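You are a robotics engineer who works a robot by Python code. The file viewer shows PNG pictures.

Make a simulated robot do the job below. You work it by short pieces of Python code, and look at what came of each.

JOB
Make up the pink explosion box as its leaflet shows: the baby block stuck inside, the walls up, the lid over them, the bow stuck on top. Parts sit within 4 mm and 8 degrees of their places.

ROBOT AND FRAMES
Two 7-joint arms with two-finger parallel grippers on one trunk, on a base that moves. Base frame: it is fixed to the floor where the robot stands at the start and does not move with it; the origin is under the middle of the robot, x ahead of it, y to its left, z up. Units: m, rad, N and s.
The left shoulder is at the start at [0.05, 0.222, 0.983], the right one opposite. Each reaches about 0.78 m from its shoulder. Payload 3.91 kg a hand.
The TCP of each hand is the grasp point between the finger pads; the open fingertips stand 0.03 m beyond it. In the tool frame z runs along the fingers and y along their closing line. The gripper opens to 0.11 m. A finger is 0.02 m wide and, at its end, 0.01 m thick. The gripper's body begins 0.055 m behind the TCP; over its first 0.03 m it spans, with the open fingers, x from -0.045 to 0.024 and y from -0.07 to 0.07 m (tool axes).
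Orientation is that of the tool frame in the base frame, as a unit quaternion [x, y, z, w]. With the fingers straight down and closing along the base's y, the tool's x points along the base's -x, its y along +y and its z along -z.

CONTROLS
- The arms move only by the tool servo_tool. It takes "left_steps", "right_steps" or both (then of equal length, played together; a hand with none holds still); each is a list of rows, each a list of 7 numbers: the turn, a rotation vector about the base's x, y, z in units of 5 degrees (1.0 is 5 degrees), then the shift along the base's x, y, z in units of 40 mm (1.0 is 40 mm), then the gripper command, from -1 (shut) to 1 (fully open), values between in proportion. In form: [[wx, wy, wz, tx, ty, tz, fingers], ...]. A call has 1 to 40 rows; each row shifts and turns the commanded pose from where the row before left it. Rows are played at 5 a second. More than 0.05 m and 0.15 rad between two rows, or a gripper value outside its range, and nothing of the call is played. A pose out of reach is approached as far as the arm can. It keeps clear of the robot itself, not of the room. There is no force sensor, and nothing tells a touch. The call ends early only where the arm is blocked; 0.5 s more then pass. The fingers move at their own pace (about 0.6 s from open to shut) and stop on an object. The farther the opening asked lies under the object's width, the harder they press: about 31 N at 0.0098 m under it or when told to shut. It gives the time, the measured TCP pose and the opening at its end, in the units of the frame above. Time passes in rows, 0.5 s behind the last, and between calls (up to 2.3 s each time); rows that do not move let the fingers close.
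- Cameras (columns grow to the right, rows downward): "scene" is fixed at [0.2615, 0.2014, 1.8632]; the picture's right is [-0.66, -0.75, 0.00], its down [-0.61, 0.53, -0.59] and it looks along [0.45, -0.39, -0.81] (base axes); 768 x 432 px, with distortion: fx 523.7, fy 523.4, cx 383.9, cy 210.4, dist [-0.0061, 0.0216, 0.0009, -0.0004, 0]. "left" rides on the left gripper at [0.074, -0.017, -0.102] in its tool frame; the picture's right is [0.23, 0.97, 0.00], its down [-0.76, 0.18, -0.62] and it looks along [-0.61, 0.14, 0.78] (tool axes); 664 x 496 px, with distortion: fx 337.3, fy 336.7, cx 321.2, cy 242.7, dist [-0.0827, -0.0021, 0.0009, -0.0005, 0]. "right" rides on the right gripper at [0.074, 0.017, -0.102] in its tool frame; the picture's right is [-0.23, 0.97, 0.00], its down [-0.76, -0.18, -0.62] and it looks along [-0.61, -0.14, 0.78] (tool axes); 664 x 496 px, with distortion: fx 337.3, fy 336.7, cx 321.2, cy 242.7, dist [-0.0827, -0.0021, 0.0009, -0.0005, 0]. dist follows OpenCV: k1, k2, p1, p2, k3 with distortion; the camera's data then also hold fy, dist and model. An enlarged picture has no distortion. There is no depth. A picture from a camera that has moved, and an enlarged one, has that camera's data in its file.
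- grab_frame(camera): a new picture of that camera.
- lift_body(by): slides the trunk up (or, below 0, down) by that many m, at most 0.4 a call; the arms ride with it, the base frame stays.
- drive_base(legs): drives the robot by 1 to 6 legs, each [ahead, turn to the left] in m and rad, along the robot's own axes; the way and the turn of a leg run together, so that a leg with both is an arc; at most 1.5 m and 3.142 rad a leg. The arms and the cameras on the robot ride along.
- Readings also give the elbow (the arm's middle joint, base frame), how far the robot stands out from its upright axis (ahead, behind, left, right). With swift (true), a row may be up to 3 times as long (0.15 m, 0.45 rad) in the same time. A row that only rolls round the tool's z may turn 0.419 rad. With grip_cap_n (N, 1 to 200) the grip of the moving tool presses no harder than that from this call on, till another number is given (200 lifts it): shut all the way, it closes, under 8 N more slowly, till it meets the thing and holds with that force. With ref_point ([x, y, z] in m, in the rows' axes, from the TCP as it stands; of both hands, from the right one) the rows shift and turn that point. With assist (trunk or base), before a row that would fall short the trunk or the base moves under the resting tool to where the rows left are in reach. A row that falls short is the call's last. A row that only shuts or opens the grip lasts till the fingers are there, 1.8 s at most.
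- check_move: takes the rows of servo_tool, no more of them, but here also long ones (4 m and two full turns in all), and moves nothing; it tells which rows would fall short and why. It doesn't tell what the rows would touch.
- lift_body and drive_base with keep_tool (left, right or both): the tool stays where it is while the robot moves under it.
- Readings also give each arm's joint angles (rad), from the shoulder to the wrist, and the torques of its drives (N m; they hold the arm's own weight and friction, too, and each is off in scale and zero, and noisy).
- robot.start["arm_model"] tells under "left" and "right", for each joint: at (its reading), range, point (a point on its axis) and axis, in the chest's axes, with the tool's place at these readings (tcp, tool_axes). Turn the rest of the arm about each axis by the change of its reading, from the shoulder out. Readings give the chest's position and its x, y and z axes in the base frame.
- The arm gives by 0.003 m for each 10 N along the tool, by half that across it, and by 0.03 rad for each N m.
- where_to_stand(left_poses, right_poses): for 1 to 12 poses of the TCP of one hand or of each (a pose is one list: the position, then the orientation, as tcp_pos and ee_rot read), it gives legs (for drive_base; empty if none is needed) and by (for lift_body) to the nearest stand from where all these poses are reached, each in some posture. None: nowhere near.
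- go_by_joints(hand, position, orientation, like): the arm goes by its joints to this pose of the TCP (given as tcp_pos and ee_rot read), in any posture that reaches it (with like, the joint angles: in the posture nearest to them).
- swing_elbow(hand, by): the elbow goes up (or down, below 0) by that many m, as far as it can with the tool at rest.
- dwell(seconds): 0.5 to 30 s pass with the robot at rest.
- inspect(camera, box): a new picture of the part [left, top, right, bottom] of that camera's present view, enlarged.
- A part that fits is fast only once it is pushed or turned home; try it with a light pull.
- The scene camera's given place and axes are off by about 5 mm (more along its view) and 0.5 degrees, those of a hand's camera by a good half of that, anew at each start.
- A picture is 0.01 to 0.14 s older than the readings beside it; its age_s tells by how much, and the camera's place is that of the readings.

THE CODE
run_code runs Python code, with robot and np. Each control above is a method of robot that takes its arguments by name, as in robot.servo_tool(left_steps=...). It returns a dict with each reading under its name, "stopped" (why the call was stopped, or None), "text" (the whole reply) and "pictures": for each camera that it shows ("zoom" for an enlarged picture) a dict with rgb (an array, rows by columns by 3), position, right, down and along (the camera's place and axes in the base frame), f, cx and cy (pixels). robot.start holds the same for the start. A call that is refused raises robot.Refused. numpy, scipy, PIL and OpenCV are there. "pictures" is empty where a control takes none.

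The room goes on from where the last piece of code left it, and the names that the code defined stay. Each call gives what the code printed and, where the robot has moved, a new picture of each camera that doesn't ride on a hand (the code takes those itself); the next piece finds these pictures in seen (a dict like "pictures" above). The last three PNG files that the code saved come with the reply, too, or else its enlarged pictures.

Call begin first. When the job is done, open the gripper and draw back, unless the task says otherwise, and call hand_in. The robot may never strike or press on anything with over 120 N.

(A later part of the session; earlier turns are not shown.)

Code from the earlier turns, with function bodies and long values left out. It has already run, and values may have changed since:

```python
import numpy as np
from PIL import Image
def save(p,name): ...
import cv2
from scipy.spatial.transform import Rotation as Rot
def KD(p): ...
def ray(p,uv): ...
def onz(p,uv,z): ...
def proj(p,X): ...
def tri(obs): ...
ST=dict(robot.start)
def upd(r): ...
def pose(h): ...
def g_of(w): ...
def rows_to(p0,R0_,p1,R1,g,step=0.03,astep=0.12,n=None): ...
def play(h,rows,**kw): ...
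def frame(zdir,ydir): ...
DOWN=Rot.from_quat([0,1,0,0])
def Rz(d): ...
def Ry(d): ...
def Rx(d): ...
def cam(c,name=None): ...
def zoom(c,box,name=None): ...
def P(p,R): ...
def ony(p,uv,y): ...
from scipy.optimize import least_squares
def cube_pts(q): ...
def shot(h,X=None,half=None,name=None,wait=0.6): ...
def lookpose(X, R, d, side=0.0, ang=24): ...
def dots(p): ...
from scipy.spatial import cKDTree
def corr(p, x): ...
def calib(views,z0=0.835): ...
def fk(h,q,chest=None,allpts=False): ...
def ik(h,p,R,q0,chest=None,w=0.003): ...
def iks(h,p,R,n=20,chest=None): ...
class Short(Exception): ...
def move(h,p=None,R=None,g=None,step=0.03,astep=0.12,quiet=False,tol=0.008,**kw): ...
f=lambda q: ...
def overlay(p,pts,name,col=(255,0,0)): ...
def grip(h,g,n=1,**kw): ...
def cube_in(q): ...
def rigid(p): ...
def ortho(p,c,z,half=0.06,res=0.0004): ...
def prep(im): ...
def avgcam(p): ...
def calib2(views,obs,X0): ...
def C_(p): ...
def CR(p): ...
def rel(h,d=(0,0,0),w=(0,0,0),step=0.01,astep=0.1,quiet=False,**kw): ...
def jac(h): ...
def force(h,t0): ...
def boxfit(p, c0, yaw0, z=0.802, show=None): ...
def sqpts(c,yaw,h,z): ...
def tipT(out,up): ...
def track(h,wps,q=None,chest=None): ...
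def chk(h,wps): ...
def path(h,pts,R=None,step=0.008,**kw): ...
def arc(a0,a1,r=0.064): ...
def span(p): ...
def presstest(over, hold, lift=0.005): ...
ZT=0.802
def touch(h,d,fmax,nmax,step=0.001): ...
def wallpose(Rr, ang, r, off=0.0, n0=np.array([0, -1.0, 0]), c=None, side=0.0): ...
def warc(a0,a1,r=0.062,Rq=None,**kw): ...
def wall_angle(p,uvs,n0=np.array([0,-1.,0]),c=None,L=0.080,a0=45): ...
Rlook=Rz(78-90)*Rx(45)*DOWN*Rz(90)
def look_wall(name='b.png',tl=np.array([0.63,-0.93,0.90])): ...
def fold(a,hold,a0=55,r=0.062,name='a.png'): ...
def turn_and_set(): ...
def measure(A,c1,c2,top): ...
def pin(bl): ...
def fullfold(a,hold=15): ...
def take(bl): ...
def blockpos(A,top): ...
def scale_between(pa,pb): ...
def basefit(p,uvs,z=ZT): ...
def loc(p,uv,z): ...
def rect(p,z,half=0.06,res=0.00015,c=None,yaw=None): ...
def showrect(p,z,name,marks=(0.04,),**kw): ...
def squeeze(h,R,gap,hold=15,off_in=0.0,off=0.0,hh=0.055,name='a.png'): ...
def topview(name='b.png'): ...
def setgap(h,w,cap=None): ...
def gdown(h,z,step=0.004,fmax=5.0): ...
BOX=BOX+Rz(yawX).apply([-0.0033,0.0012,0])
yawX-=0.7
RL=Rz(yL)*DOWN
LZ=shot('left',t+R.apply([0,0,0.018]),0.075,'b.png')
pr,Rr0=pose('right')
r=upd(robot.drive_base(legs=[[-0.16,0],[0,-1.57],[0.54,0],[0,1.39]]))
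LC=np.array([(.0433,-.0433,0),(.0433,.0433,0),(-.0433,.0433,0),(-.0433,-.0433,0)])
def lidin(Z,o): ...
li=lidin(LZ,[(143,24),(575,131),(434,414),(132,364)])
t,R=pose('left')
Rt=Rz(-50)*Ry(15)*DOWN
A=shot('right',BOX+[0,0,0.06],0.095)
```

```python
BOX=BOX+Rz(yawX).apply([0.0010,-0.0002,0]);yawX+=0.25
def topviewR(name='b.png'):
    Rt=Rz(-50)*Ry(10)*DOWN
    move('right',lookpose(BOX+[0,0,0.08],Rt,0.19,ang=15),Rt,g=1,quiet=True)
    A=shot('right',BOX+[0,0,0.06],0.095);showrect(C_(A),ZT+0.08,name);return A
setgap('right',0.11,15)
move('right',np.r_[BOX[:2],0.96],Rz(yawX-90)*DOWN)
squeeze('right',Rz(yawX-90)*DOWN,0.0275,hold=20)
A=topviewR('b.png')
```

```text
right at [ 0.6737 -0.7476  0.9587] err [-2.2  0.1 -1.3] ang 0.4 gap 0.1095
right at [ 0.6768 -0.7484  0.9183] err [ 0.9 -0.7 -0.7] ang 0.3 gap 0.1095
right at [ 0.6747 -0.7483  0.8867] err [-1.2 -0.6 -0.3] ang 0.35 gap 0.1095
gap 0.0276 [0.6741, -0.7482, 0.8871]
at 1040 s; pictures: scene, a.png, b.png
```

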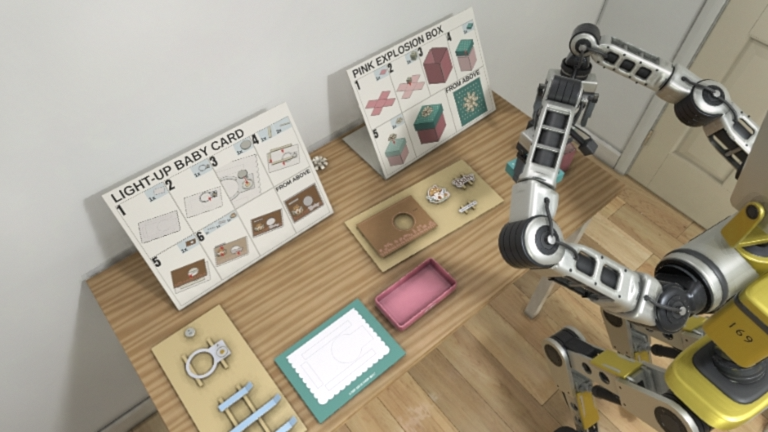

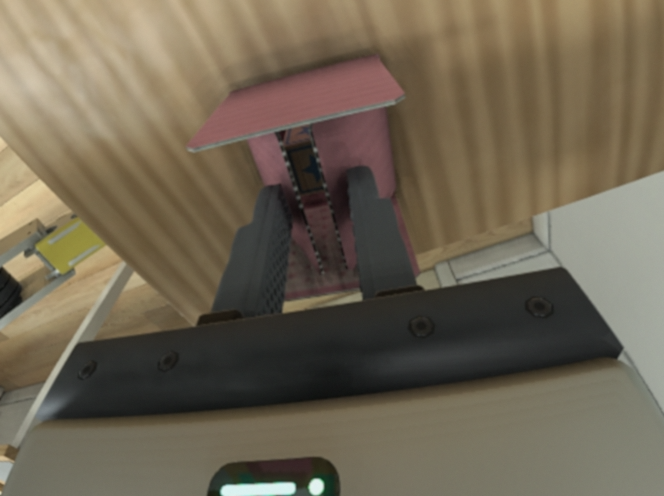

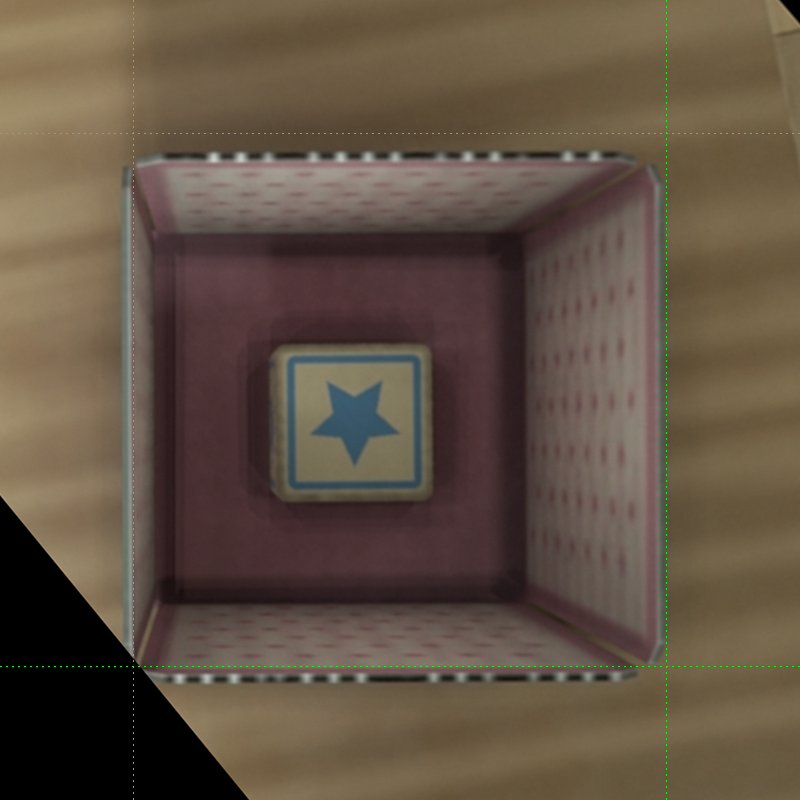

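```python
BOX=BOX+Rz(yawX).apply([-0.0020,0.0006,0])
squeeze('right',Rz(yawX)*DOWN,0.0265,hold=20,off=0.0003)
A=topviewR('b.png')
```

```text
right at [ 0.6737 -0.7462  0.9179] err [-0.4  0.5 -1.1] ang 0.13 gap 0.1101
right at [ 0.6745 -0.7466  0.8878] err [ 0.4 -0.2  0.8] ang 0.66 gap 0.1101
gap 0.0268 [0.6718, -0.7462, 0.8876]
at 1092 s; pictures: scene, a.png, b.png
```

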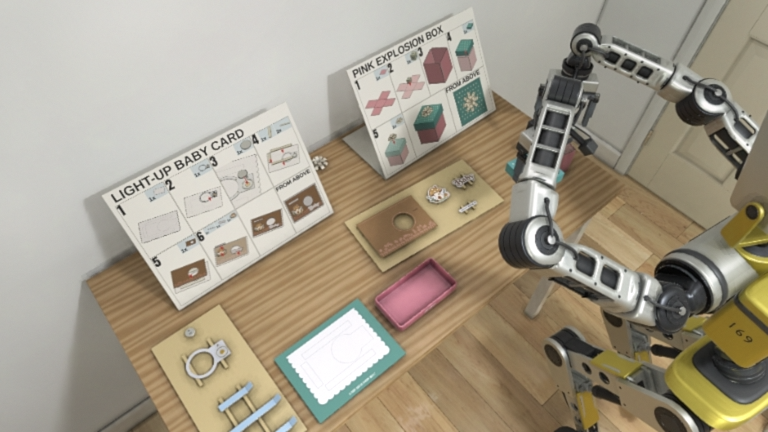

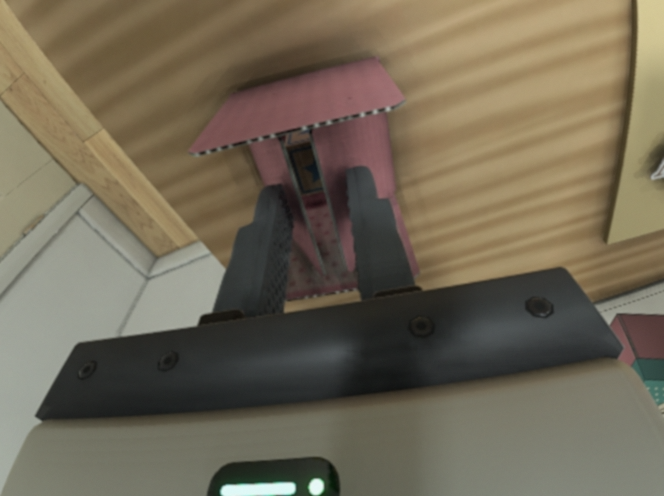

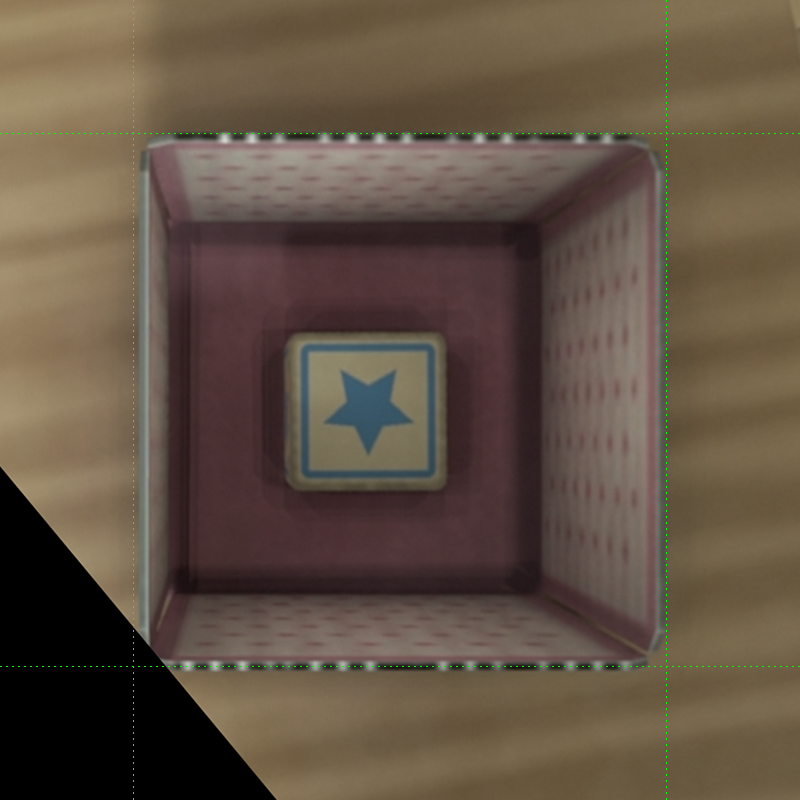

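```python
BOX=BOX+Rz(yawX).apply([-0.0002,-0.0003,0])
Rs=Rz(yawX)*Rx(90)*DOWN*Rz(90)
ts=lookpose(BOX+[0,0,0.078],Rs,0.25,ang=13);print(ts)
w=[(np.array([0.62,-0.92,1.0]),Rz(-80)*DOWN),(np.array([0.63,-0.93,0.95]),Rlook),(ts,Rs)]
print(chk('right',w))
for a in w: move('right',*a,quiet=True)
RLb=Rz(yawX)*DOWN*Rot.from_rotvec(li[3:]).inv()
def lid_tcp(zb): return np.r_[BOX[:2],zb+0.0255]-RLb.apply(li[:3])   # zb: height of the lid's lower rim
print(chk('left',[(lid_tcp(0.95),RLb),(lid_tcp(0.855),RLb)]))
move('left',lid_tcp(0.96),RLb)
move('left',lid_tcp(0.91),RLb,step=0.012)
gdown('left',lid_tcp(0.891)[2],step=0.005)
V1=shot('left',BOX+[0,0,0.07],0.085,'a.png');V2=shot('right',BOX+[0,0,0.075],0.075,'b.png',wait=0)
```

```text
[ 0.6433 -0.8852  0.8622]
every row is in reach
every row is in reach
left at [ 0.6727 -0.7475  0.9966] err [ 0.2 -0.3 -3.1] ang 0.17 gap 0.0863
left at [ 0.6726 -0.7459  0.9517] err [0.1 1.3 2. ] ang 0.24 gap 0.0863
left down at [0.6726, -0.7453, 0.9304] [-0.8  0.2  0.4]
at 1105 s; pictures: scene, a.png, b.png
```

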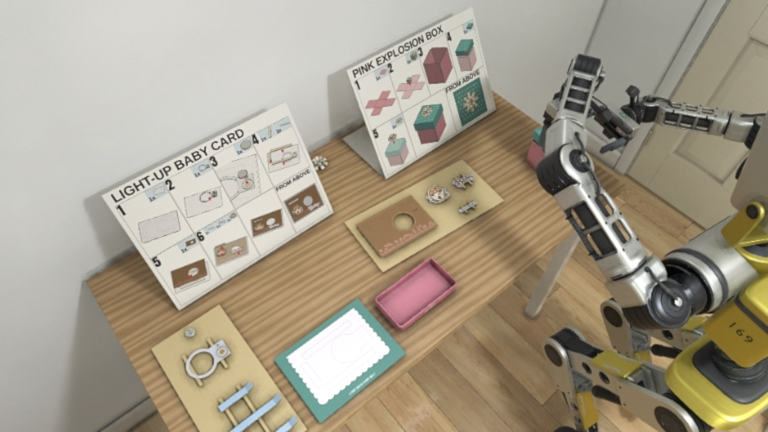

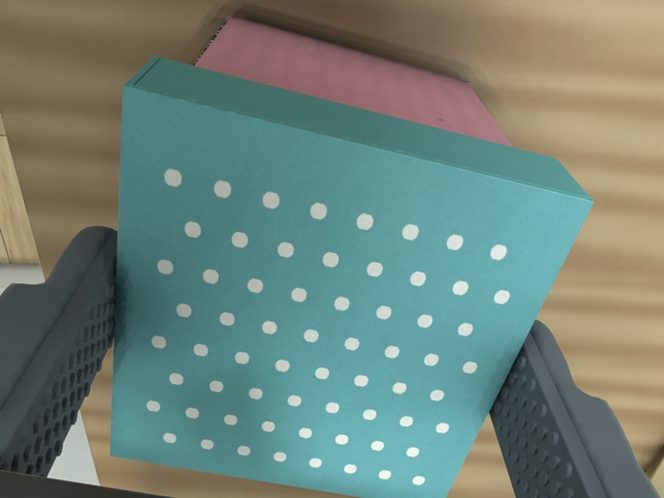

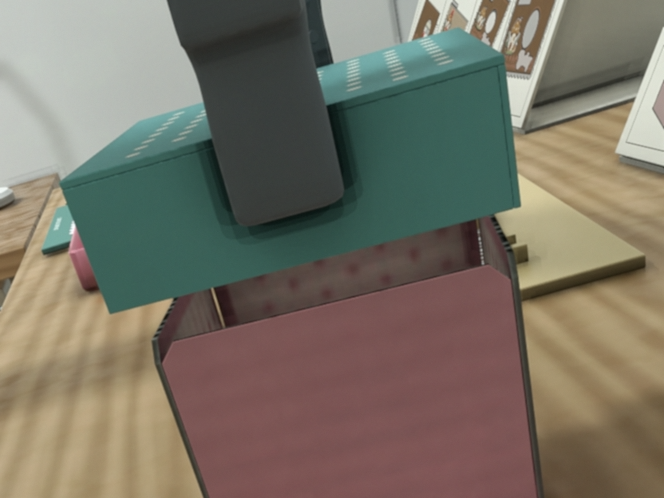

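```python
def onplane(p,uv,axis,val):
    o,d=ray(p,uv);Ri=Rz(-yawX);o=Ri.apply(o-BOX);d=Ri.apply(d);return (o+d*(val-o[axis])/d[axis])*1000
p=C_(V2)
for uv in [(108,313),(520,207),(61,183),(503,54)]: print('lid',onplane(p,uv,1,-0.0433).round(1))
for uv in [(172,343),(489,265)]: print('wall top',onplane(p,uv,1,-0.0395).round(1))
for uv in [(153,341),(515,262),(204,497),(542,497)]: print('xwall',onplane(p,uv,1,-0.038).round(1))
p=C_(V1)
for uv in [(159,56),(557,158),(124,86),(593,202)]: print('lid',onplane(p,uv,0,-0.0433).round(1))
for uv in [(229,17),(196,66),(471,82),(511,145)]: print('wall',onplane(p,uv,0,-0.0408).round(1))
t,R=pose('left');print(Rz(-yawX).apply(t+R.apply(li[:3])-BOX)*1000)
```

```text
lid [-44.3 -43.3  88. ]
lid [ 41.9 -43.3  88.8]
lid [-43.9 -43.3 112.7]
lid [ 41.7 -43.3 114.2]
wall top [-34.2 -39.5  78.1]
wall top [ 35.  -39.5  78.5]
xwall [-38.5 -38.   79. ]
xwall [ 40.5 -38.   77.5]
xwall [-39.4 -38.   40.9]
xwall [ 40.9 -38.   22.6]
lid [-43.3 -42.4  87.8]
lid [-43.3  44.6  87.8]
lid [-43.3 -42.8 114.3]
lid [-43.3  44.2 114.2]
wall [-40.8 -37.8   7.8]
wall [-40.8 -36.4  77.1]
wall [-40.8  39.6   7.9]
wall [-40.8  37.6  75.5]
[ -0.2276   1.8683 114.3874]
at 1105 s; pictures: none, as the robot has not moved
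```

```python
rel('left',Rz(yawX).apply([0.0018,-0.0003,-0.0065]),step=0.003)
V1=shot('left',BOX+[-0.04,0,0.06],0.075,'a.png');V2=shot('right',BOX+[0,-0.04,0.08],0.06,'b.png',wait=0)
```

```text
left [0.6738, -0.7465, 0.9244] 0.0863 [18.58  0.3   4.29 -2.41 -0.02 -0.1  -0.02]
at 1107 s; pictures: scene, a.png, b.png
```

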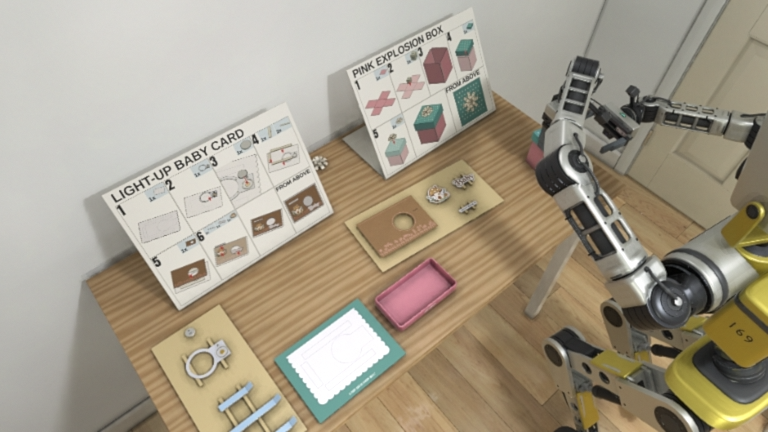

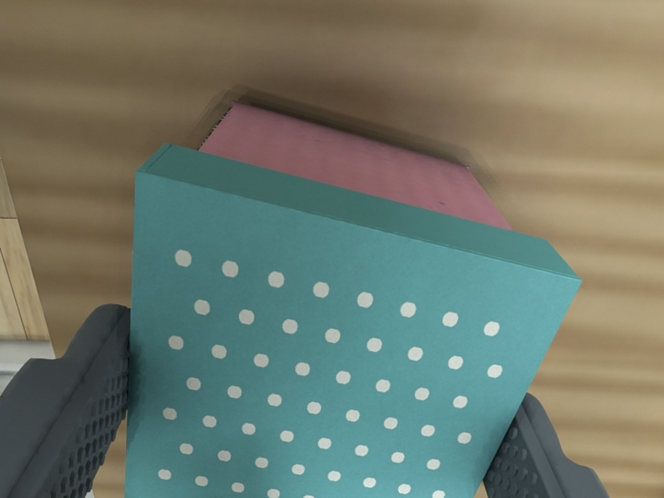

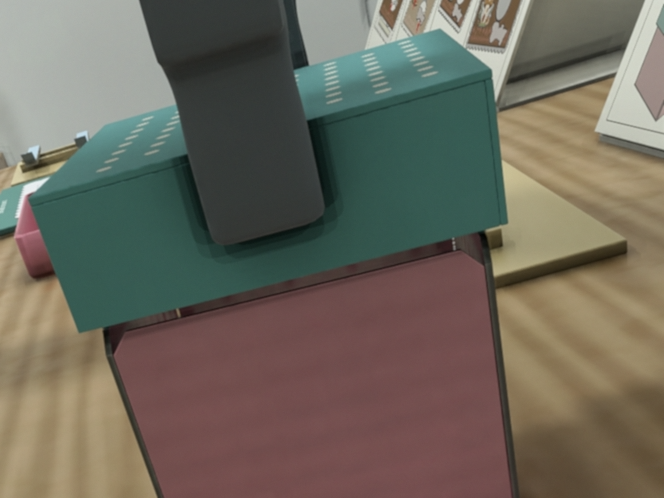

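```python
p=C_(V2)
a=[onplane(p,uv,1,-0.0433) for uv in [(79,333),(507,222)]];b=[onplane(p,uv,1,-0.038) for uv in [(107,358),(491,262)]];print(a,b)
dx=(b[0][0]+b[1][0]-a[0][0]-a[1][0])/2
p=C_(V1)
a=[onplane(p,uv,0,-0.0433) for uv in [(167,143),(546,240)]];b=[onplane(p,uv,0,-0.0405) for uv in [(201,151),(511,229)]];print(a,b)
dy=(b[0][1]+b[1][1]-a[0][1]-a[1][1])/2;print(dx,dy)
assert abs(dx)<2 and abs(dy)<2
rel('left',Rz(yawX).apply([dx/1000,dy/1000,0]))
gdown('left',ST['left_tcp_pos'][2]-0.0105,step=0.0015,fmax=3.5)
V2=shot('right',BOX+[0,-0.04,0.07],0.07,'b.png');V1=shot('left',BOX+[-0.04,0,0.06],0.075,'a.png',wait=0)
```

```text
[array([-42.1035, -43.3   ,  81.2274]), array([ 43.7477, -43.3   ,  82.6078])] [array([-39.8359, -38.    ,  73.6901]), array([ 40.6389, -38.    ,  74.6958])]
[array([-43.3   , -41.0938,  88.9632]), array([-43.3   ,  41.2643,  88.9847])] [array([-40.5   , -36.1972,  75.8998]), array([-40.5   ,  37.7349,  74.582 ])]
-0.42059552055419047 0.6835830948262611
left [0.6738, -0.7465, 0.9244] 0.0863 [19.52  0.54  4.37 -2.26  0.1  -0.02  0.  ]
left down at [0.6734, -0.7454, 0.9127] [ 0.2  1.  -0.7]
at 1111 s; pictures: scene, b.png, a.png
```

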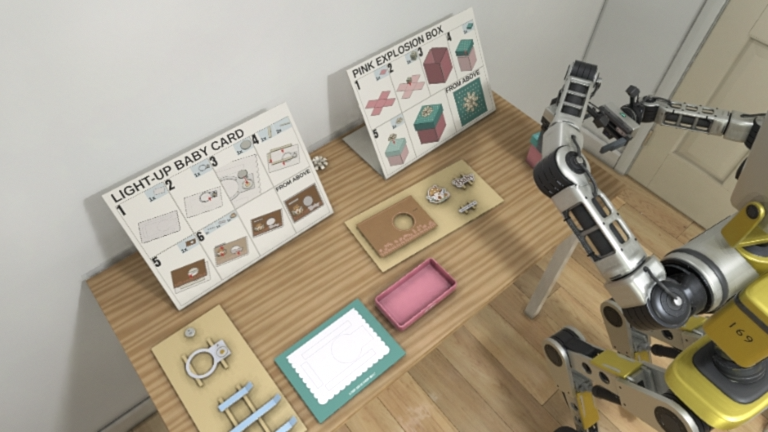

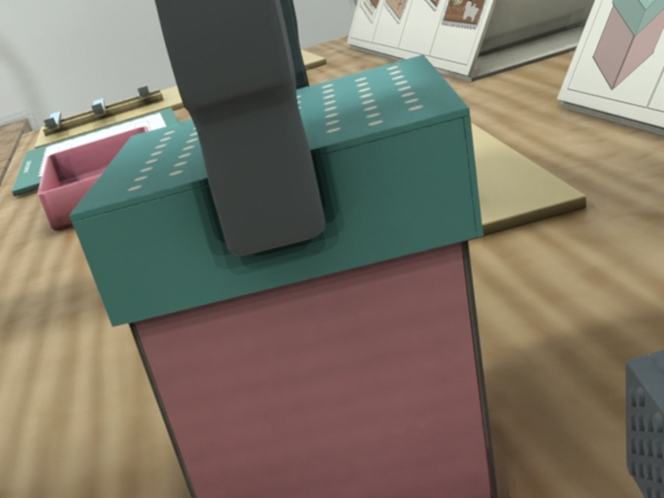

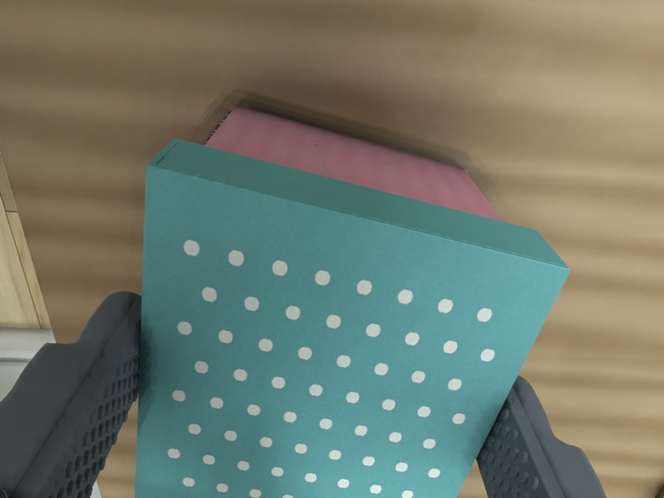

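```python
gdown('left',0.8995,step=0.002,fmax=3.5)
touch('left',(0,0,-1),3.5,10,0.0008)
upd(robot.dwell(seconds=2))
V2=shot('right',BOX+[0,-0.04,0.05],0.08,'b.png')
rel('left',(0,0,0.001))
setgap('left',0.11,10)
rel('left',(0,0,0.06),step=0.01)
V2=shot('right',BOX+[0,-0.04,0.045],0.08,'b.png')
V1=shot('left',BOX+[0,0,0.07],0.08,'a.png',wait=0)
```

```text
left down at [0.6731, -0.7461, 0.9] [-0.1  0.5 -1.1]
left touch 6 [0.6734, -0.7484, 0.8978] [ 0.  -0.7 -5. ]
left [0.6732, -0.7483, 0.8978] 0.0863 [18.26  0.7   4.02 -1.52  0.24  0.06  0.05]
left [0.6741, -0.7456, 0.9557] 0.1099 [18.63  1.46  4.07 -2.06  0.   -0.06  0.02]
at 1124 s; pictures: scene, b.png, a.png
```

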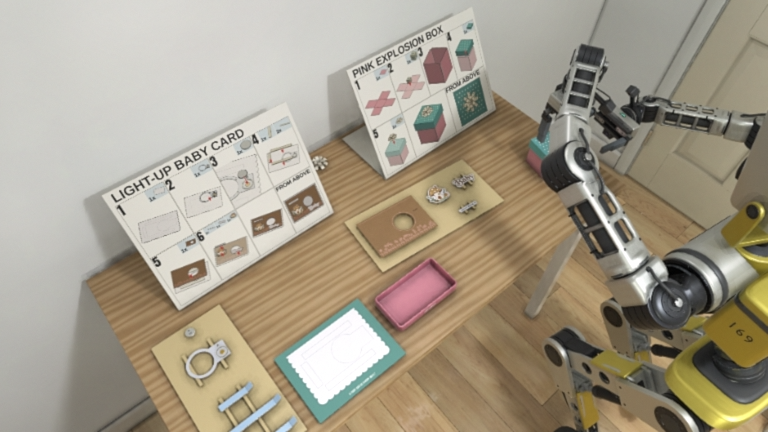

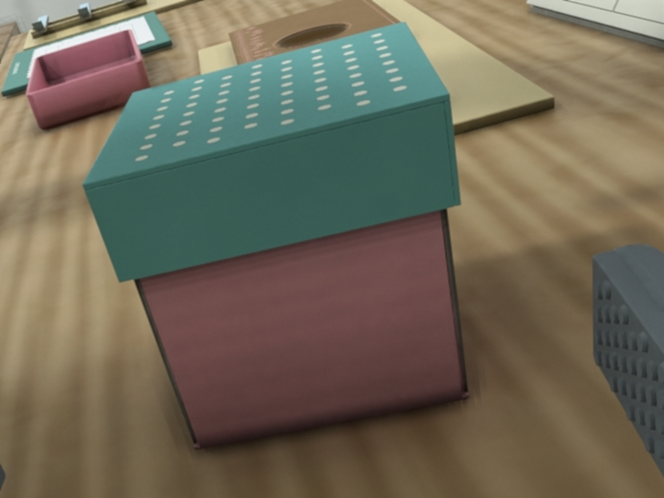

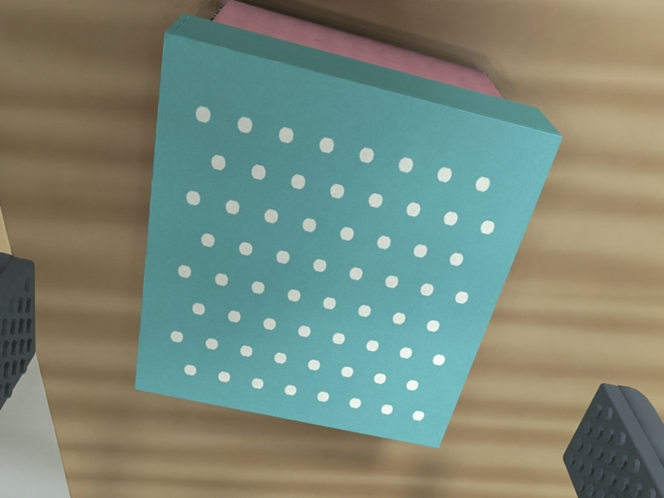

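```python
def lidfit(Z,o,c0,yaw0):
    Lw=np.array([(-.0433,-.0433,0),(-.0433,.0433,0),(.0433,.0433,0),(.0433,-.0433,0)])
    s=least_squares(lambda q:(proj(C_(Z),(Rot.from_rotvec(q[3:])*Rz(yaw0)).apply(Lw)+q[:3])-np.array(o,float)).ravel(),np.r_[c0,0,0,0],x_scale=[.001]*3+[.02]*3)
    print('lid',s.x[:3],np.degrees(s.x[3:]),s.fun.std());return s.x
lf=lidfit(V1,[(165,34),(562,137),(440,448),(135,388)],BOX+[0,0,0.08],yawX)
p=C_(V2)
print([onplane(p,uv,1,-0.0433).round(1) for uv in [(119,281),(460,204),(85,186),(450,95)]],[onplane(p,uv,1,-0.04).round(1) for uv in [(195,448),(469,396)]])
for a in w[::-1][1:]: move('right',*a,quiet=True)
move('right',[0.52,-0.93,1.03],Rz(-30)*DOWN)
Rv=Rz(0)*Ry(-35)*DOWN
move('left',[0.76,-0.72,0.99],Rv)
F1=shot('left',[0.965,-0.735,0.865],0.10,None);Image.fromarray(np.asarray(F1['rgb'])[::-1,::-1].copy()).save('a.png')
```

```text
lid [ 0.6748 -0.7454  0.8829] [0.3738 0.377  0.1416] 0.6624051273679787
[array([-42.6, -43.3,  54.8]), array([ 43. , -43.3,  55.3]), array([-42.4, -43.3,  79.1]), array([ 43.1, -43.3,  79.9])] [array([-39.4, -40. ,  -1. ]), array([ 40.8, -40. ,  -0.8])]
right at [ 0.5208 -0.9301  1.0297] err [ 0.8 -0.1 -0.3] ang 0.42 gap 0.1104
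left at [ 0.7586 -0.721   0.9893] err [-1.4 -1.  -0.7] ang 0.36 gap 0.1099
at 1132 s; pictures: scene, a.png
```

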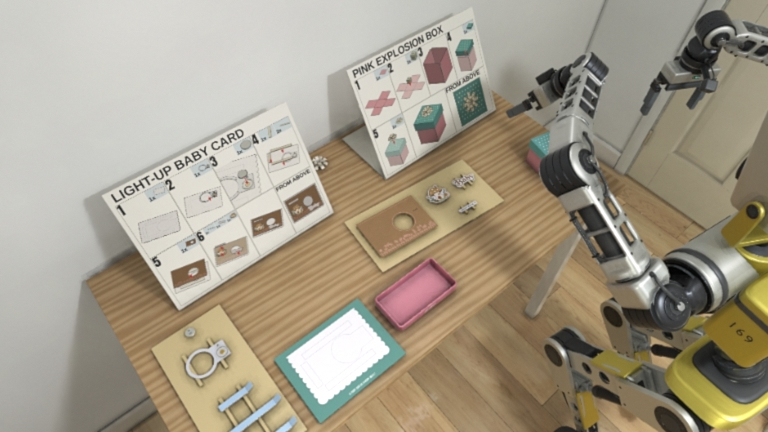

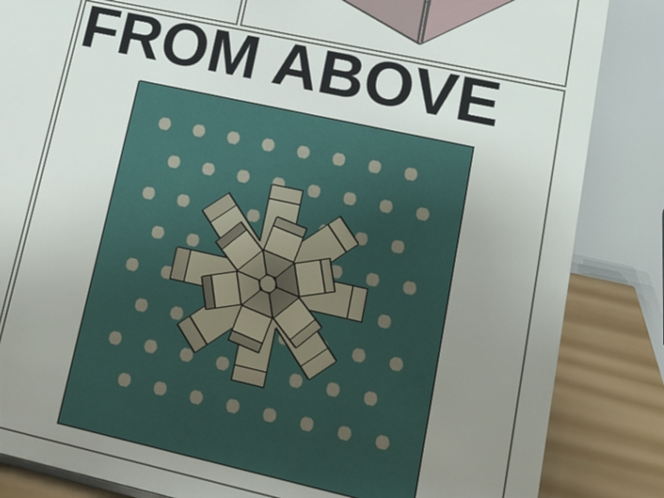

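```python
im=np.asarray(F1['rgb'])[::-1,::-1].copy().astype(np.uint8)
# fourth corner from the two edges
l1=np.cross([474,147,1],[416,497,1]);l2=np.cross([57,423,1],[384,497,1]);c4=np.cross(l1,l2);c4=c4[:2]/c4[2];print(c4)
H=cv2.getPerspectiveTransform(np.float32([(139,80),(474,147),c4,(57,423)]),np.float32([(50,50),(750,50),(750,750),(50,750)]))
LEAF=cv2.warpPerspective(im,H,(800,800),flags=cv2.INTER_CUBIC)
v=LEAF.copy();v[400,::4]=(255,0,0);v[::4,400]=(255,0,0);Image.fromarray(v).save('a.png')
LIDP=np.array([0.6745,-0.746,0.882])
Image.fromarray(rect(C_(V1),0.8825,half=0.0495,res=0.0866/700,c=lf[:2],yaw=yawX)).save('b.png')
```

```text
[414.8433 503.9798]
at 1132 s; pictures: a.png, b.png
```

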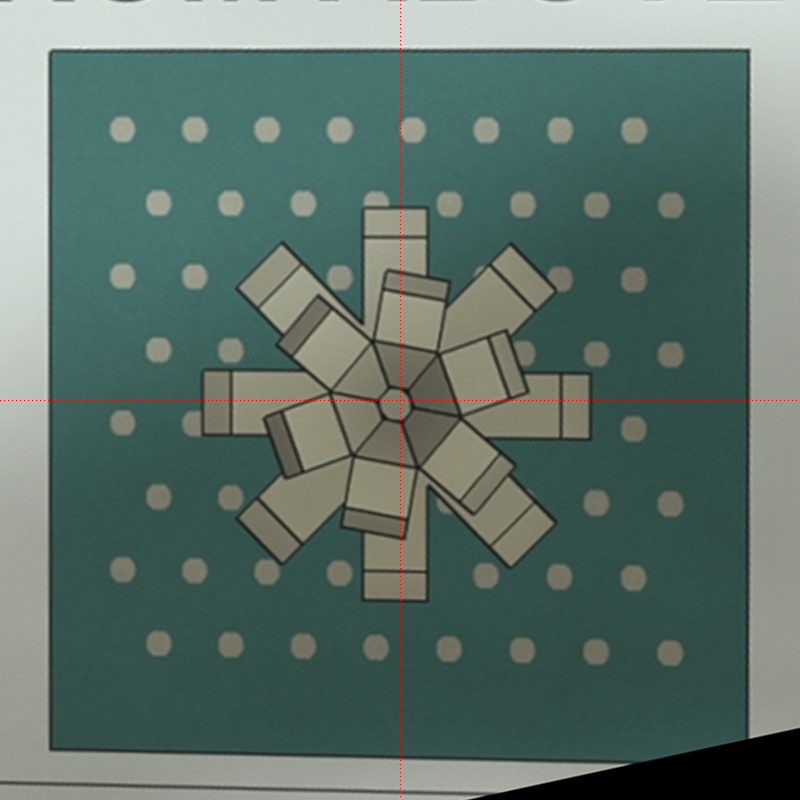

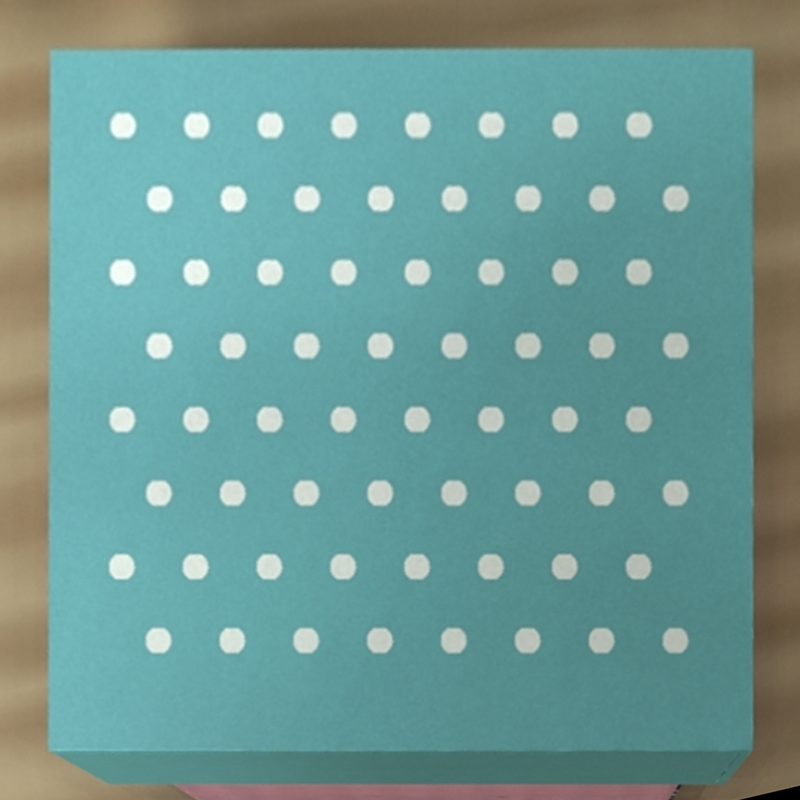

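```python
move('left',[0.60,-0.58,1.04],Rz(0)*DOWN)
print(ST['left_elbow'],ST['right_elbow'])
hd=ST['robot x, y, heading'][2]
r=upd(robot.drive_base(legs=[[0,1.571-hd],[0.55,0],[0,-1.571],[0.20,0]]));print(r['robot x, y, heading'])
if not r['stopped']:
    move('right',[0.90,-0.30,0.97],Rz(5)*Ry(-20)*DOWN,g=1)
    BW2=shot('right',[1.075,-0.28,0.81],0.05,'a.png');G2=shot('right',name='b.png',wait=0);print(ST['right_joint angles'])
```

```text
left at [ 0.6018 -0.5788  1.0416] err [1.8 1.2 1.6] ang 0.26 gap 0.1099
[0.4632, -0.3396, 1.1483] [0.3217, -1.118, 1.1306]
[0.3598, -0.1298, -0.001]
right at [ 0.9005 -0.299   0.969 ] err [ 0.5  1.  -1. ] ang 0.24 gap 0.1104
[2.068, 0.618, -1.752, 1.487, -1.424, 1.464, -2.363]
at 1149 s; pictures: scene, a.png, b.png
```

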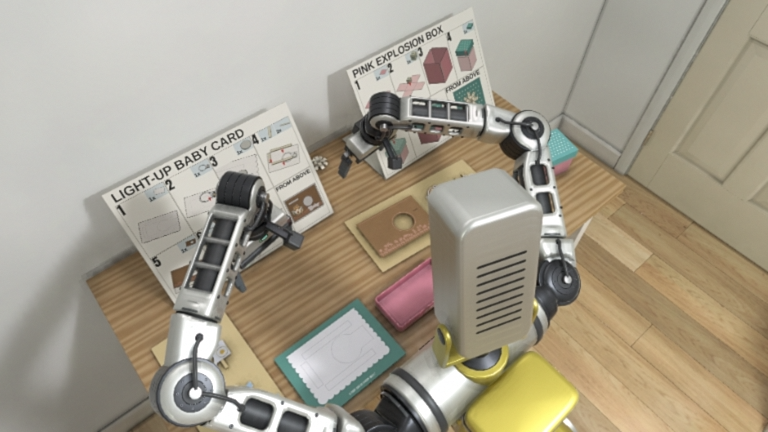

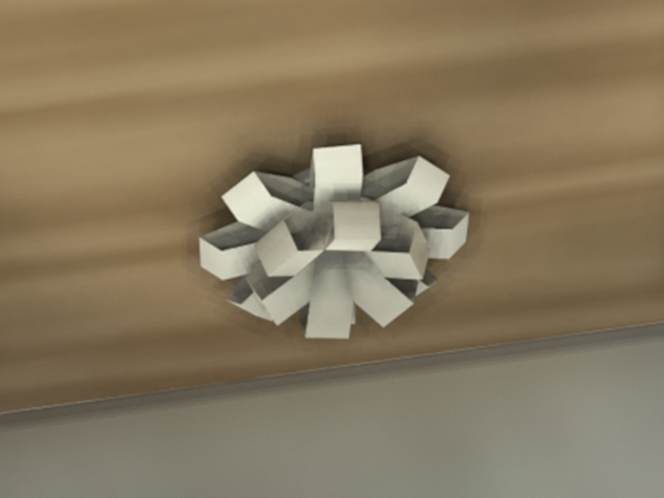

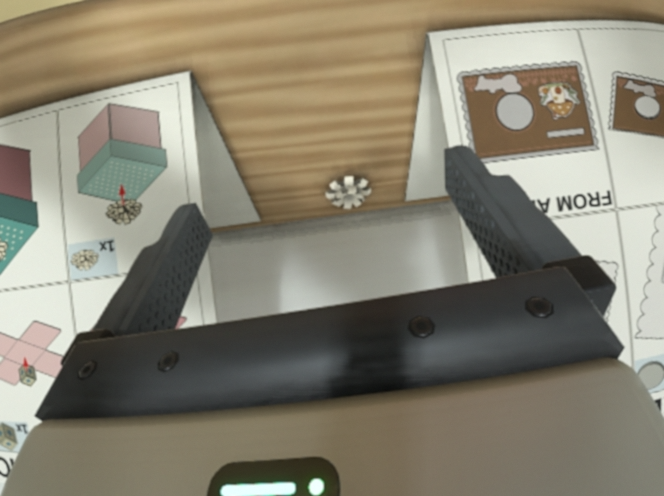

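```python
p=C_(G2)
for n,uv in dict(l2=(190,71),l2b=(261,220),l1=(428,32),l1b=(405,201),edge=(335,212)).items(): print(n,onz(p,uv,0.802))
move('right',[0.965,-0.30,0.97],Rz(5)*Ry(-8)*DOWN,g=g_of(0.07))
BW3=shot('right',[1.075,-0.28,0.81],0.04,'a.png');G3=shot('right',name='b.png',wait=0);print(ST['right_joint angles'],ST['right_elbow'])
Image.fromarray(rect(C_(BW3),0.808,half=0.035,res=0.0001,c=[1.075,-0.28],yaw=0)).save('c.png')
```

```text
l2 [ 0.9158 -0.3828  0.802 ]
l2b [ 1.1051 -0.3838  0.802 ]
l1 [ 0.9172 -0.2117  0.802 ]
l1b [ 1.1081 -0.215   0.802 ]
edge [ 1.1103 -0.2966  0.802 ]
right at [ 0.9644 -0.2985  0.9717] err [-0.6  1.5  1.7] ang 0.43 gap 0.0845
[1.962, 0.278, -1.745, 0.754, -1.318, 1.67, -2.761] [0.6818, -0.4151, 1.0871]
at 1150 s; pictures: scene, a.png, b.png, c.png
```

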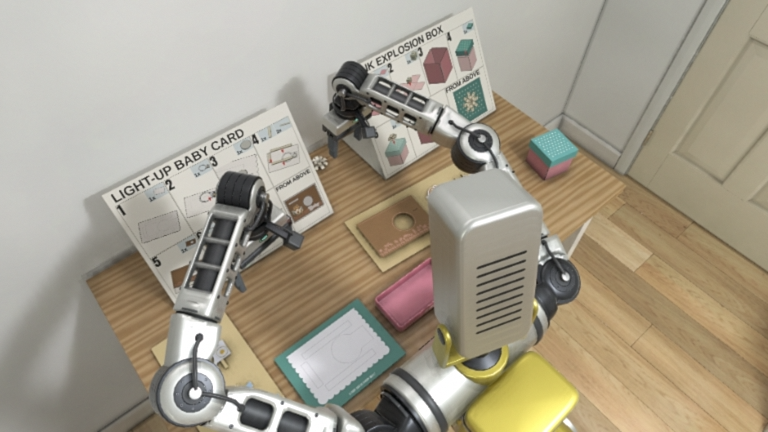

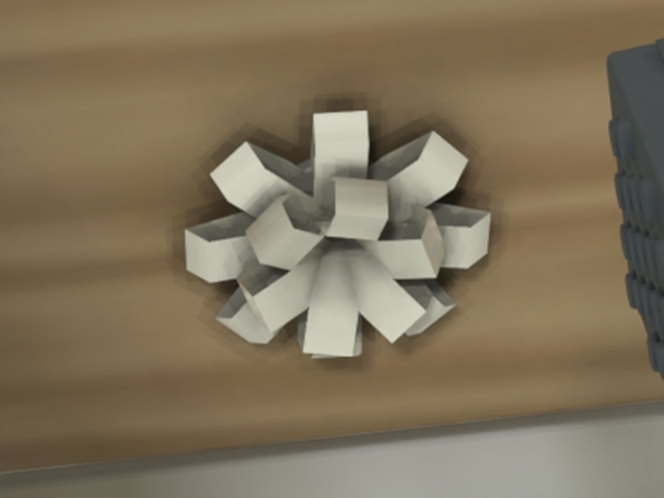

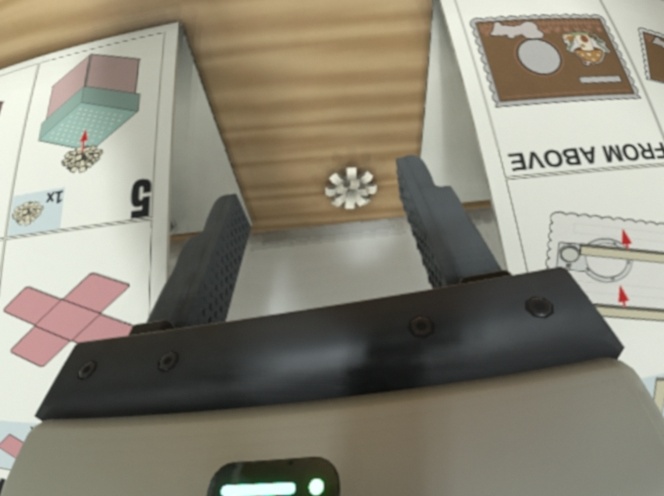

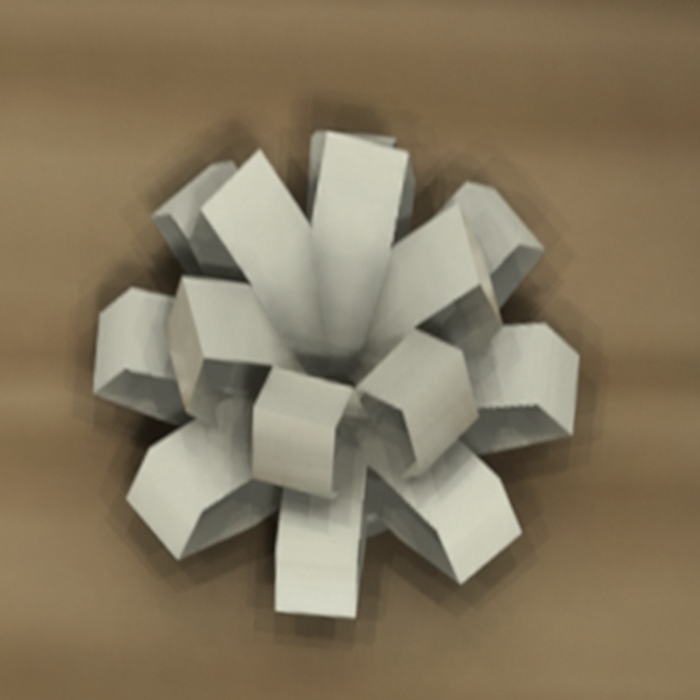

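```python
def bowpts(q,ids):
    c=np.r_[q[0],q[1],0];out=[]
    for ang,sg,kind in ids:
        r,z={'t':(q[3],q[4]),'a':(q[5],q[6])}[kind]
        out.append(c+Rz(q[2]+ang).apply([r,sg*0.004,0])+[0,0,z])
    return np.array(out)
ids=[(180,1,'t'),(180,-1,'t'),(270,-1,'t'),(270,1,'t'),(90,1,'t'),(90,-1,'t'),(225,-1,'t'),(225,1,'t'),(135,1,'t'),(135,-1,'t')]
ob3=np.array([(313,114),(368,111),(185,230),(187,271),(490,211),(489,248),(247,141),(210,174),(433,130),(468,160)],float)
ob2=np.array([(313,148),(361,144),(199,237),(200,266),(468,212),(466,239),(254,171),(221,197),(419,156),(450,177)],float)
f=lambda q:np.r_[(proj(C_(BW3),bowpts(np.r_[q,0,0],ids))-ob3).ravel(),(proj(C_(BW2),bowpts(np.r_[q,0,0],ids))-ob2).ravel()]
s=least_squares(f,[1.072,-0.278,-4.7,0.024,0.806],x_scale=[.001,.001,1,.001,.001]);print(s.x,s.fun.round(1));bq=s.x
for n,a,b in [('outer apex',(210,244),(223,251)),('inner top',(327,236),(329,249)),('inner top2',(378,240),(372,252)),('inner far',(303,351),(305,337))]:
    print(n,tri([(C_(BW3),a),(C_(BW2),b)]))
p=C_(G3)
for n,uv in dict(l2=(179,22),l2b=(252,229)).items(): print(n,onz(p,uv,0.802))
print('l2 edge',tri([(C_(G3),(170,232)),(C_(G2),(200,195))]))
```

```text
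[ 1.0743 -0.2785 -4.6326  0.0242  0.8058] [-0.3 -0.3 -2.4 -0.6 -0.1 -0.4 -0.1 -1.4  0.1  0.2 -2.4  3.6 -1.7  0.5
 -0.4  0.3 -0.7  0.1 -0.9 -1.3  1.   0.4 -0.1 -0.   1.3  0.2  2.1 -0.1
  2.4 -0.3  1.   1.9  0.1  0.2  1.3 -0.6  0.8 -0.5  0.4 -2.2]
outer apex (array([ 1.0696, -0.2986,  0.8086]), array([0., 0.]))
inner top (array([ 1.0667, -0.2802,  0.8141]), array([0.0001, 0.0001]))
inner top2 (array([ 1.0677, -0.2727,  0.8153]), array([0.0001, 0.0001]))
inner far (array([ 1.0863, -0.286 ,  0.8175]), array([0.0002, 0.0002]))
l2 [ 0.9152 -0.3832  0.802 ]
l2b [ 1.1128 -0.3865  0.802 ]
l2 edge (array([ 1.1278, -0.4882,  0.7489]), array([0.0219, 0.0219]))
at 1150 s; pictures: none, as the robot has not moved
```

```python
def boxpts(x0,x1,y0,y1,z0,z1,d=0.004):
    g=np.stack(np.meshgrid(np.linspace(x0,x1,int((x1-x0)/d)+2),np.linspace(y0,y1,int((y1-y0)/d)+2),np.linspace(z0,z1,int((z1-z0)/d)+2),indexing='ij'),-1).reshape(-1,3)
    m=np.isclose(g[:,0],x0)|np.isclose(g[:,0],x1)|np.isclose(g[:,1],y0)|np.isclose(g[:,1],y1)|np.isclose(g[:,2],z0)|np.isclose(g[:,2],z1);return g[m]
th=np.linspace(0,2*np.pi,40)
HAND=np.vstack([boxpts(-.026,.026,-.071,.071,-.118,-.055),boxpts(-.046,0,-.022,.022,-.118,-.055),boxpts(.055,.1,-.005,.04,-.13,-.08),boxpts(-.012,.012,-.052,.052,-.055,0.02)]+[np.c_[.055*np.cos(th),.055*np.sin(th),np.full(40,z)] for z in np.linspace(-.118,-.25,20)])
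ss=np.linspace(0,1,100)
SHEET=np.vstack([np.c_[0.916+0.146*ss,np.full(100,y)+sl*ss,0.802+0.26*ss] for y,sl in [(-0.2117+d,-0.003) for d in np.arange(0,0.06,0.003)]+[(-0.383-d,-0.002) for d in np.arange(0,0.06,0.003)]])
tree=cKDTree(SHEET)
def clear(wps,start):
    p0,R0_=start;out=[]
    for p1,R1 in wps:
        w=(R1*R0_.inv()).as_rotvec();m=9
        for a in np.linspace(0,1,12):
            m=min(m,tree.query((Rot.from_rotvec(w*a)*R0_).apply(HAND)+p0+(p1-p0)*a)[0].min())
        out.append(round(m*1000,1));p0,R0_=p1,R1
    return out
BOW=np.array([bq[0],bq[1],0.801])
def bowgrasp(yaw,tau,low=0.0015,back=0.003):
    R=Rz(yaw)*Ry(-tau)*DOWN
    return BOW+Rz(yaw).apply([-back,0,low])-R.apply([0.009,0,0.03]),R
for tau in (20,25,30):
    tg,Rg=bowgrasp(17.9,tau)
    R0b=Rz(3)*Ry(-tau)*DOWN
    wps=[(np.array([0.95,-0.297,0.92]),R0b),(np.array([tg[0]-0.015,-0.2965,0.865]),R0b),(tg+[0,0,0.022],Rg),(tg,Rg)]
    print(tau,tg,clear(wps,pose('right')),[ik('right',tg+[0,0,0.022],Rg,np.array(ST['right_joint angles']),(np.array([x,-0.13,0.983]),np.eye(3)))[0].round(2) for x in (0.36,0.385)])
```

```text
20 [ 1.0697 -0.28    0.8338] [np.float64(32.2), np.float64(12.2), np.float64(10.5), np.float64(10.5)] [array([ 1.67,  0.16, -1.65,  0.54, -1.57,  1.17, -2.98]), array([ 1.67,  0.22, -1.61,  0.65, -1.57,  1.26, -2.98])]
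25 [ 1.0671 -0.2808  0.8335] [np.float64(32.0), np.float64(12.5), np.float64(10.0), np.float64(10.0)] [array([ 1.66,  0.21, -1.64,  0.62, -1.57,  1.13, -2.98]), array([ 1.65,  0.29, -1.57,  0.75, -1.6 ,  1.21, -2.98])]
30 [ 1.0645 -0.2816  0.833 ] [np.float64(32.0), np.float64(12.9), np.float64(10.1), np.float64(11.1)] [array([ 1.66,  0.27, -1.64,  0.71, -1.57,  1.07, -2.98]), array([ 1.65,  0.38, -1.6 ,  0.92, -1.64,  1.11, -2.88])]
at 1150 s; pictures: none, as the robot has not moved
```

```python
for tau in (25,30):
  tg,Rg=bowgrasp(17.9,tau)
  for (x,y,hd,z) in [(0.36,-0.13,0,0.983),(0.39,-0.13,0,0.983),(0.37,-0.13,0.2,0.983),(0.37,-0.13,0.35,0.983),(0.37,-0.13,0.35,0.93),(0.37,-0.13,0.35,1.04)]:
    ch=(np.array([x,y,z]),Rz(np.degrees(hd)).as_matrix())
    q,e,a,mg=ik('right',tg,Rg,np.array(ST['right_joint angles']),ch)
    print(tau,(x,y,hd,z),q.round(2),round(e,4),round(a,3),round(mg,2),fk('right',q,ch,True)[2][3].round(2))
```

```text
25 (0.36, -0.13, 0, 0.983) [ 1.63  0.21 -1.66  0.62 -1.57  1.09 -2.98] 0.003 0.074 0.02 [ 0.7 -0.4  1. ]
25 (0.39, -0.13, 0, 0.983) [ 1.62  0.32 -1.59  0.82 -1.62  1.17 -2.94] 0.0 0.0 0.07 [ 0.73 -0.43  1.  ]
25 (0.37, -0.13, 0.2, 0.983) [ 1.63  0.65 -1.61  1.03 -1.65  1.18 -2.84] 0.0 0.0 0.16 [ 0.74 -0.45  1.  ]
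25 (0.37, -0.13, 0.35, 0.983) [ 1.63  0.93 -1.6   1.25 -1.7   1.2  -2.76] 0.0 0.0 0.24 [ 0.75 -0.47  0.99]
25 (0.37, -0.13, 0.35, 0.93) [ 1.75  0.91 -1.6   1.22 -1.66  1.3  -2.79] 0.0 0.0 0.22 [ 0.75 -0.46  0.96]
25 (0.37, -0.13, 0.35, 1.04) [ 1.52  0.93 -1.6   1.25 -1.74  1.08 -2.74] 0.0 0.0 0.26 [ 0.75 -0.47  1.03]
30 (0.36, -0.13, 0, 0.983) [ 1.62  0.27 -1.65  0.71 -1.57  1.04 -2.98] 0.0007 0.018 0.02 [ 0.7  -0.41  1.  ]
30 (0.39, -0.13, 0, 0.983) [ 1.62  0.4  -1.62  0.98 -1.67  1.07 -2.84] 0.0 0.0 0.16 [ 0.72 -0.45  1.  ]
30 (0.37, -0.13, 0.2, 0.983) [ 1.63  0.72 -1.62  1.16 -1.71  1.08 -2.77] 0.0 0.0 0.24 [ 0.73 -0.47  1.  ]
30 (0.37, -0.13, 0.35, 0.983) [ 1.62  0.99 -1.59  1.36 -1.77  1.11 -2.69] 0.0 0.0 0.31 [ 0.74 -0.48  0.99]
30 (0.37, -0.13, 0.35, 0.93) [ 1.73  0.98 -1.59  1.33 -1.72  1.22 -2.73] 0.0 0.0 0.28 [ 0.74 -0.48  0.96]
30 (0.37, -0.13, 0.35, 1.04) [ 1.51  0.99 -1.61  1.35 -1.82  0.99 -2.66] 0.0 0.0 0.34 [ 0.74 -0.48  1.03]
at 1150 s; pictures: none, as the robot has not moved
```

```python
move('right',[0.80,-0.40,1.02],Rz(-10)*Ry(-15)*DOWN)
r=upd(robot.drive_base(legs=[[0.01,0],[0,0.3]]));print(r['robot x, y, heading'])
setgap('right',0.066,15)
tau=25;tg,Rg=bowgrasp(17.9,tau);R0b=Rz(3)*Ry(-tau)*DOWN
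wps=[(np.array([0.95,-0.297,0.92]),R0b),(np.array([tg[0]-0.015,-0.2965,0.865]),R0b),(tg+[0,0,0.022],Rg),(tg,Rg)]
print(clear(wps,pose('right')),chk('right',wps))
move('right',*wps[0],step=0.02)
BW4=shot('right',BOW+[0,0,0.005],0.04);G4=shot('right',name='b.png',wait=0)
overlay(BW4,bowpts(np.r_[bq,0,0],ids),'a.png');overlay(G4,np.vstack([SHEET[:100:8],SHEET[2000:2100:8]]),'b.png')
```

```text
right at [ 0.7998 -0.3992  1.0193] err [-0.2  0.8 -0.7] ang 0.42 gap 0.07
STOPPED: stopped in leg 2: the robot was blocked (the scanner: something stands in the base's way); the commanded pose is now the measured one
[0.3705, -0.1267, 0.241]
[np.float64(32.0), np.float64(12.5), np.float64(10.0), np.float64(10.0)] every row is in reach
right at [ 0.9489 -0.2972  0.9201] err [-1.1 -0.2  0.1] ang 0.19 gap 0.0659
at 1160 s; pictures: scene, a.png, b.png
```

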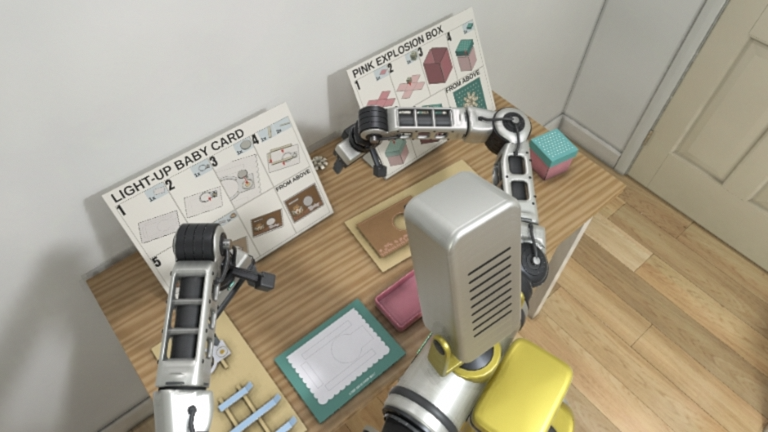

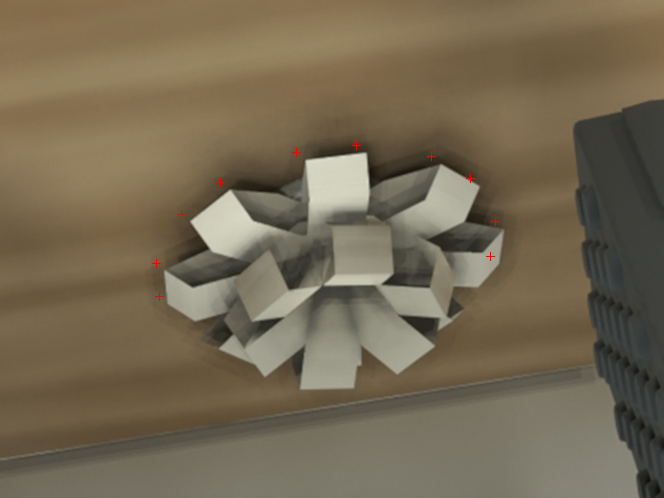

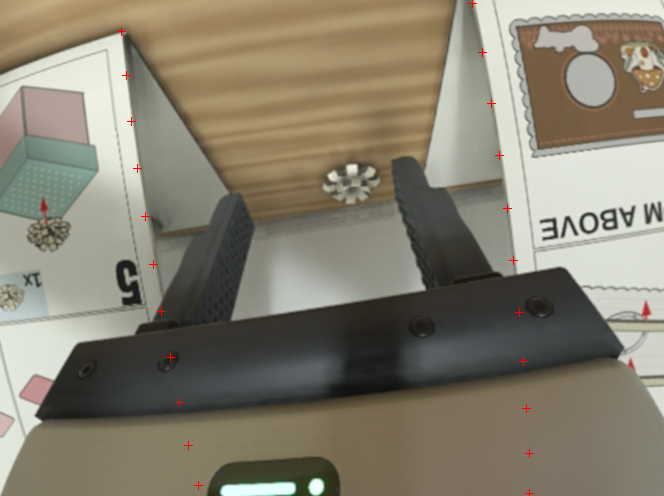

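```python
move('right',*wps[1],step=0.008)
cam('right','c.png')
move('right',*wps[2],step=0.004,astep=0.04)
BW5=shot('right',BOW+[0,0,0.012],0.045);G5=shot('right',name='b.png',wait=0)
overlay(BW5,bowpts(np.r_[bq,0,0],ids),'a.png')
```

```text
right at [ 1.0521 -0.2983  0.8634] err [ 0.  -1.8 -1.6] ang 0.31 gap 0.0659
right at [ 1.0669 -0.2799  0.8566] err [-0.2  0.9  1.1] ang 0.24 gap 0.0659
at 1166 s; pictures: scene, c.png, b.png, a.png
```

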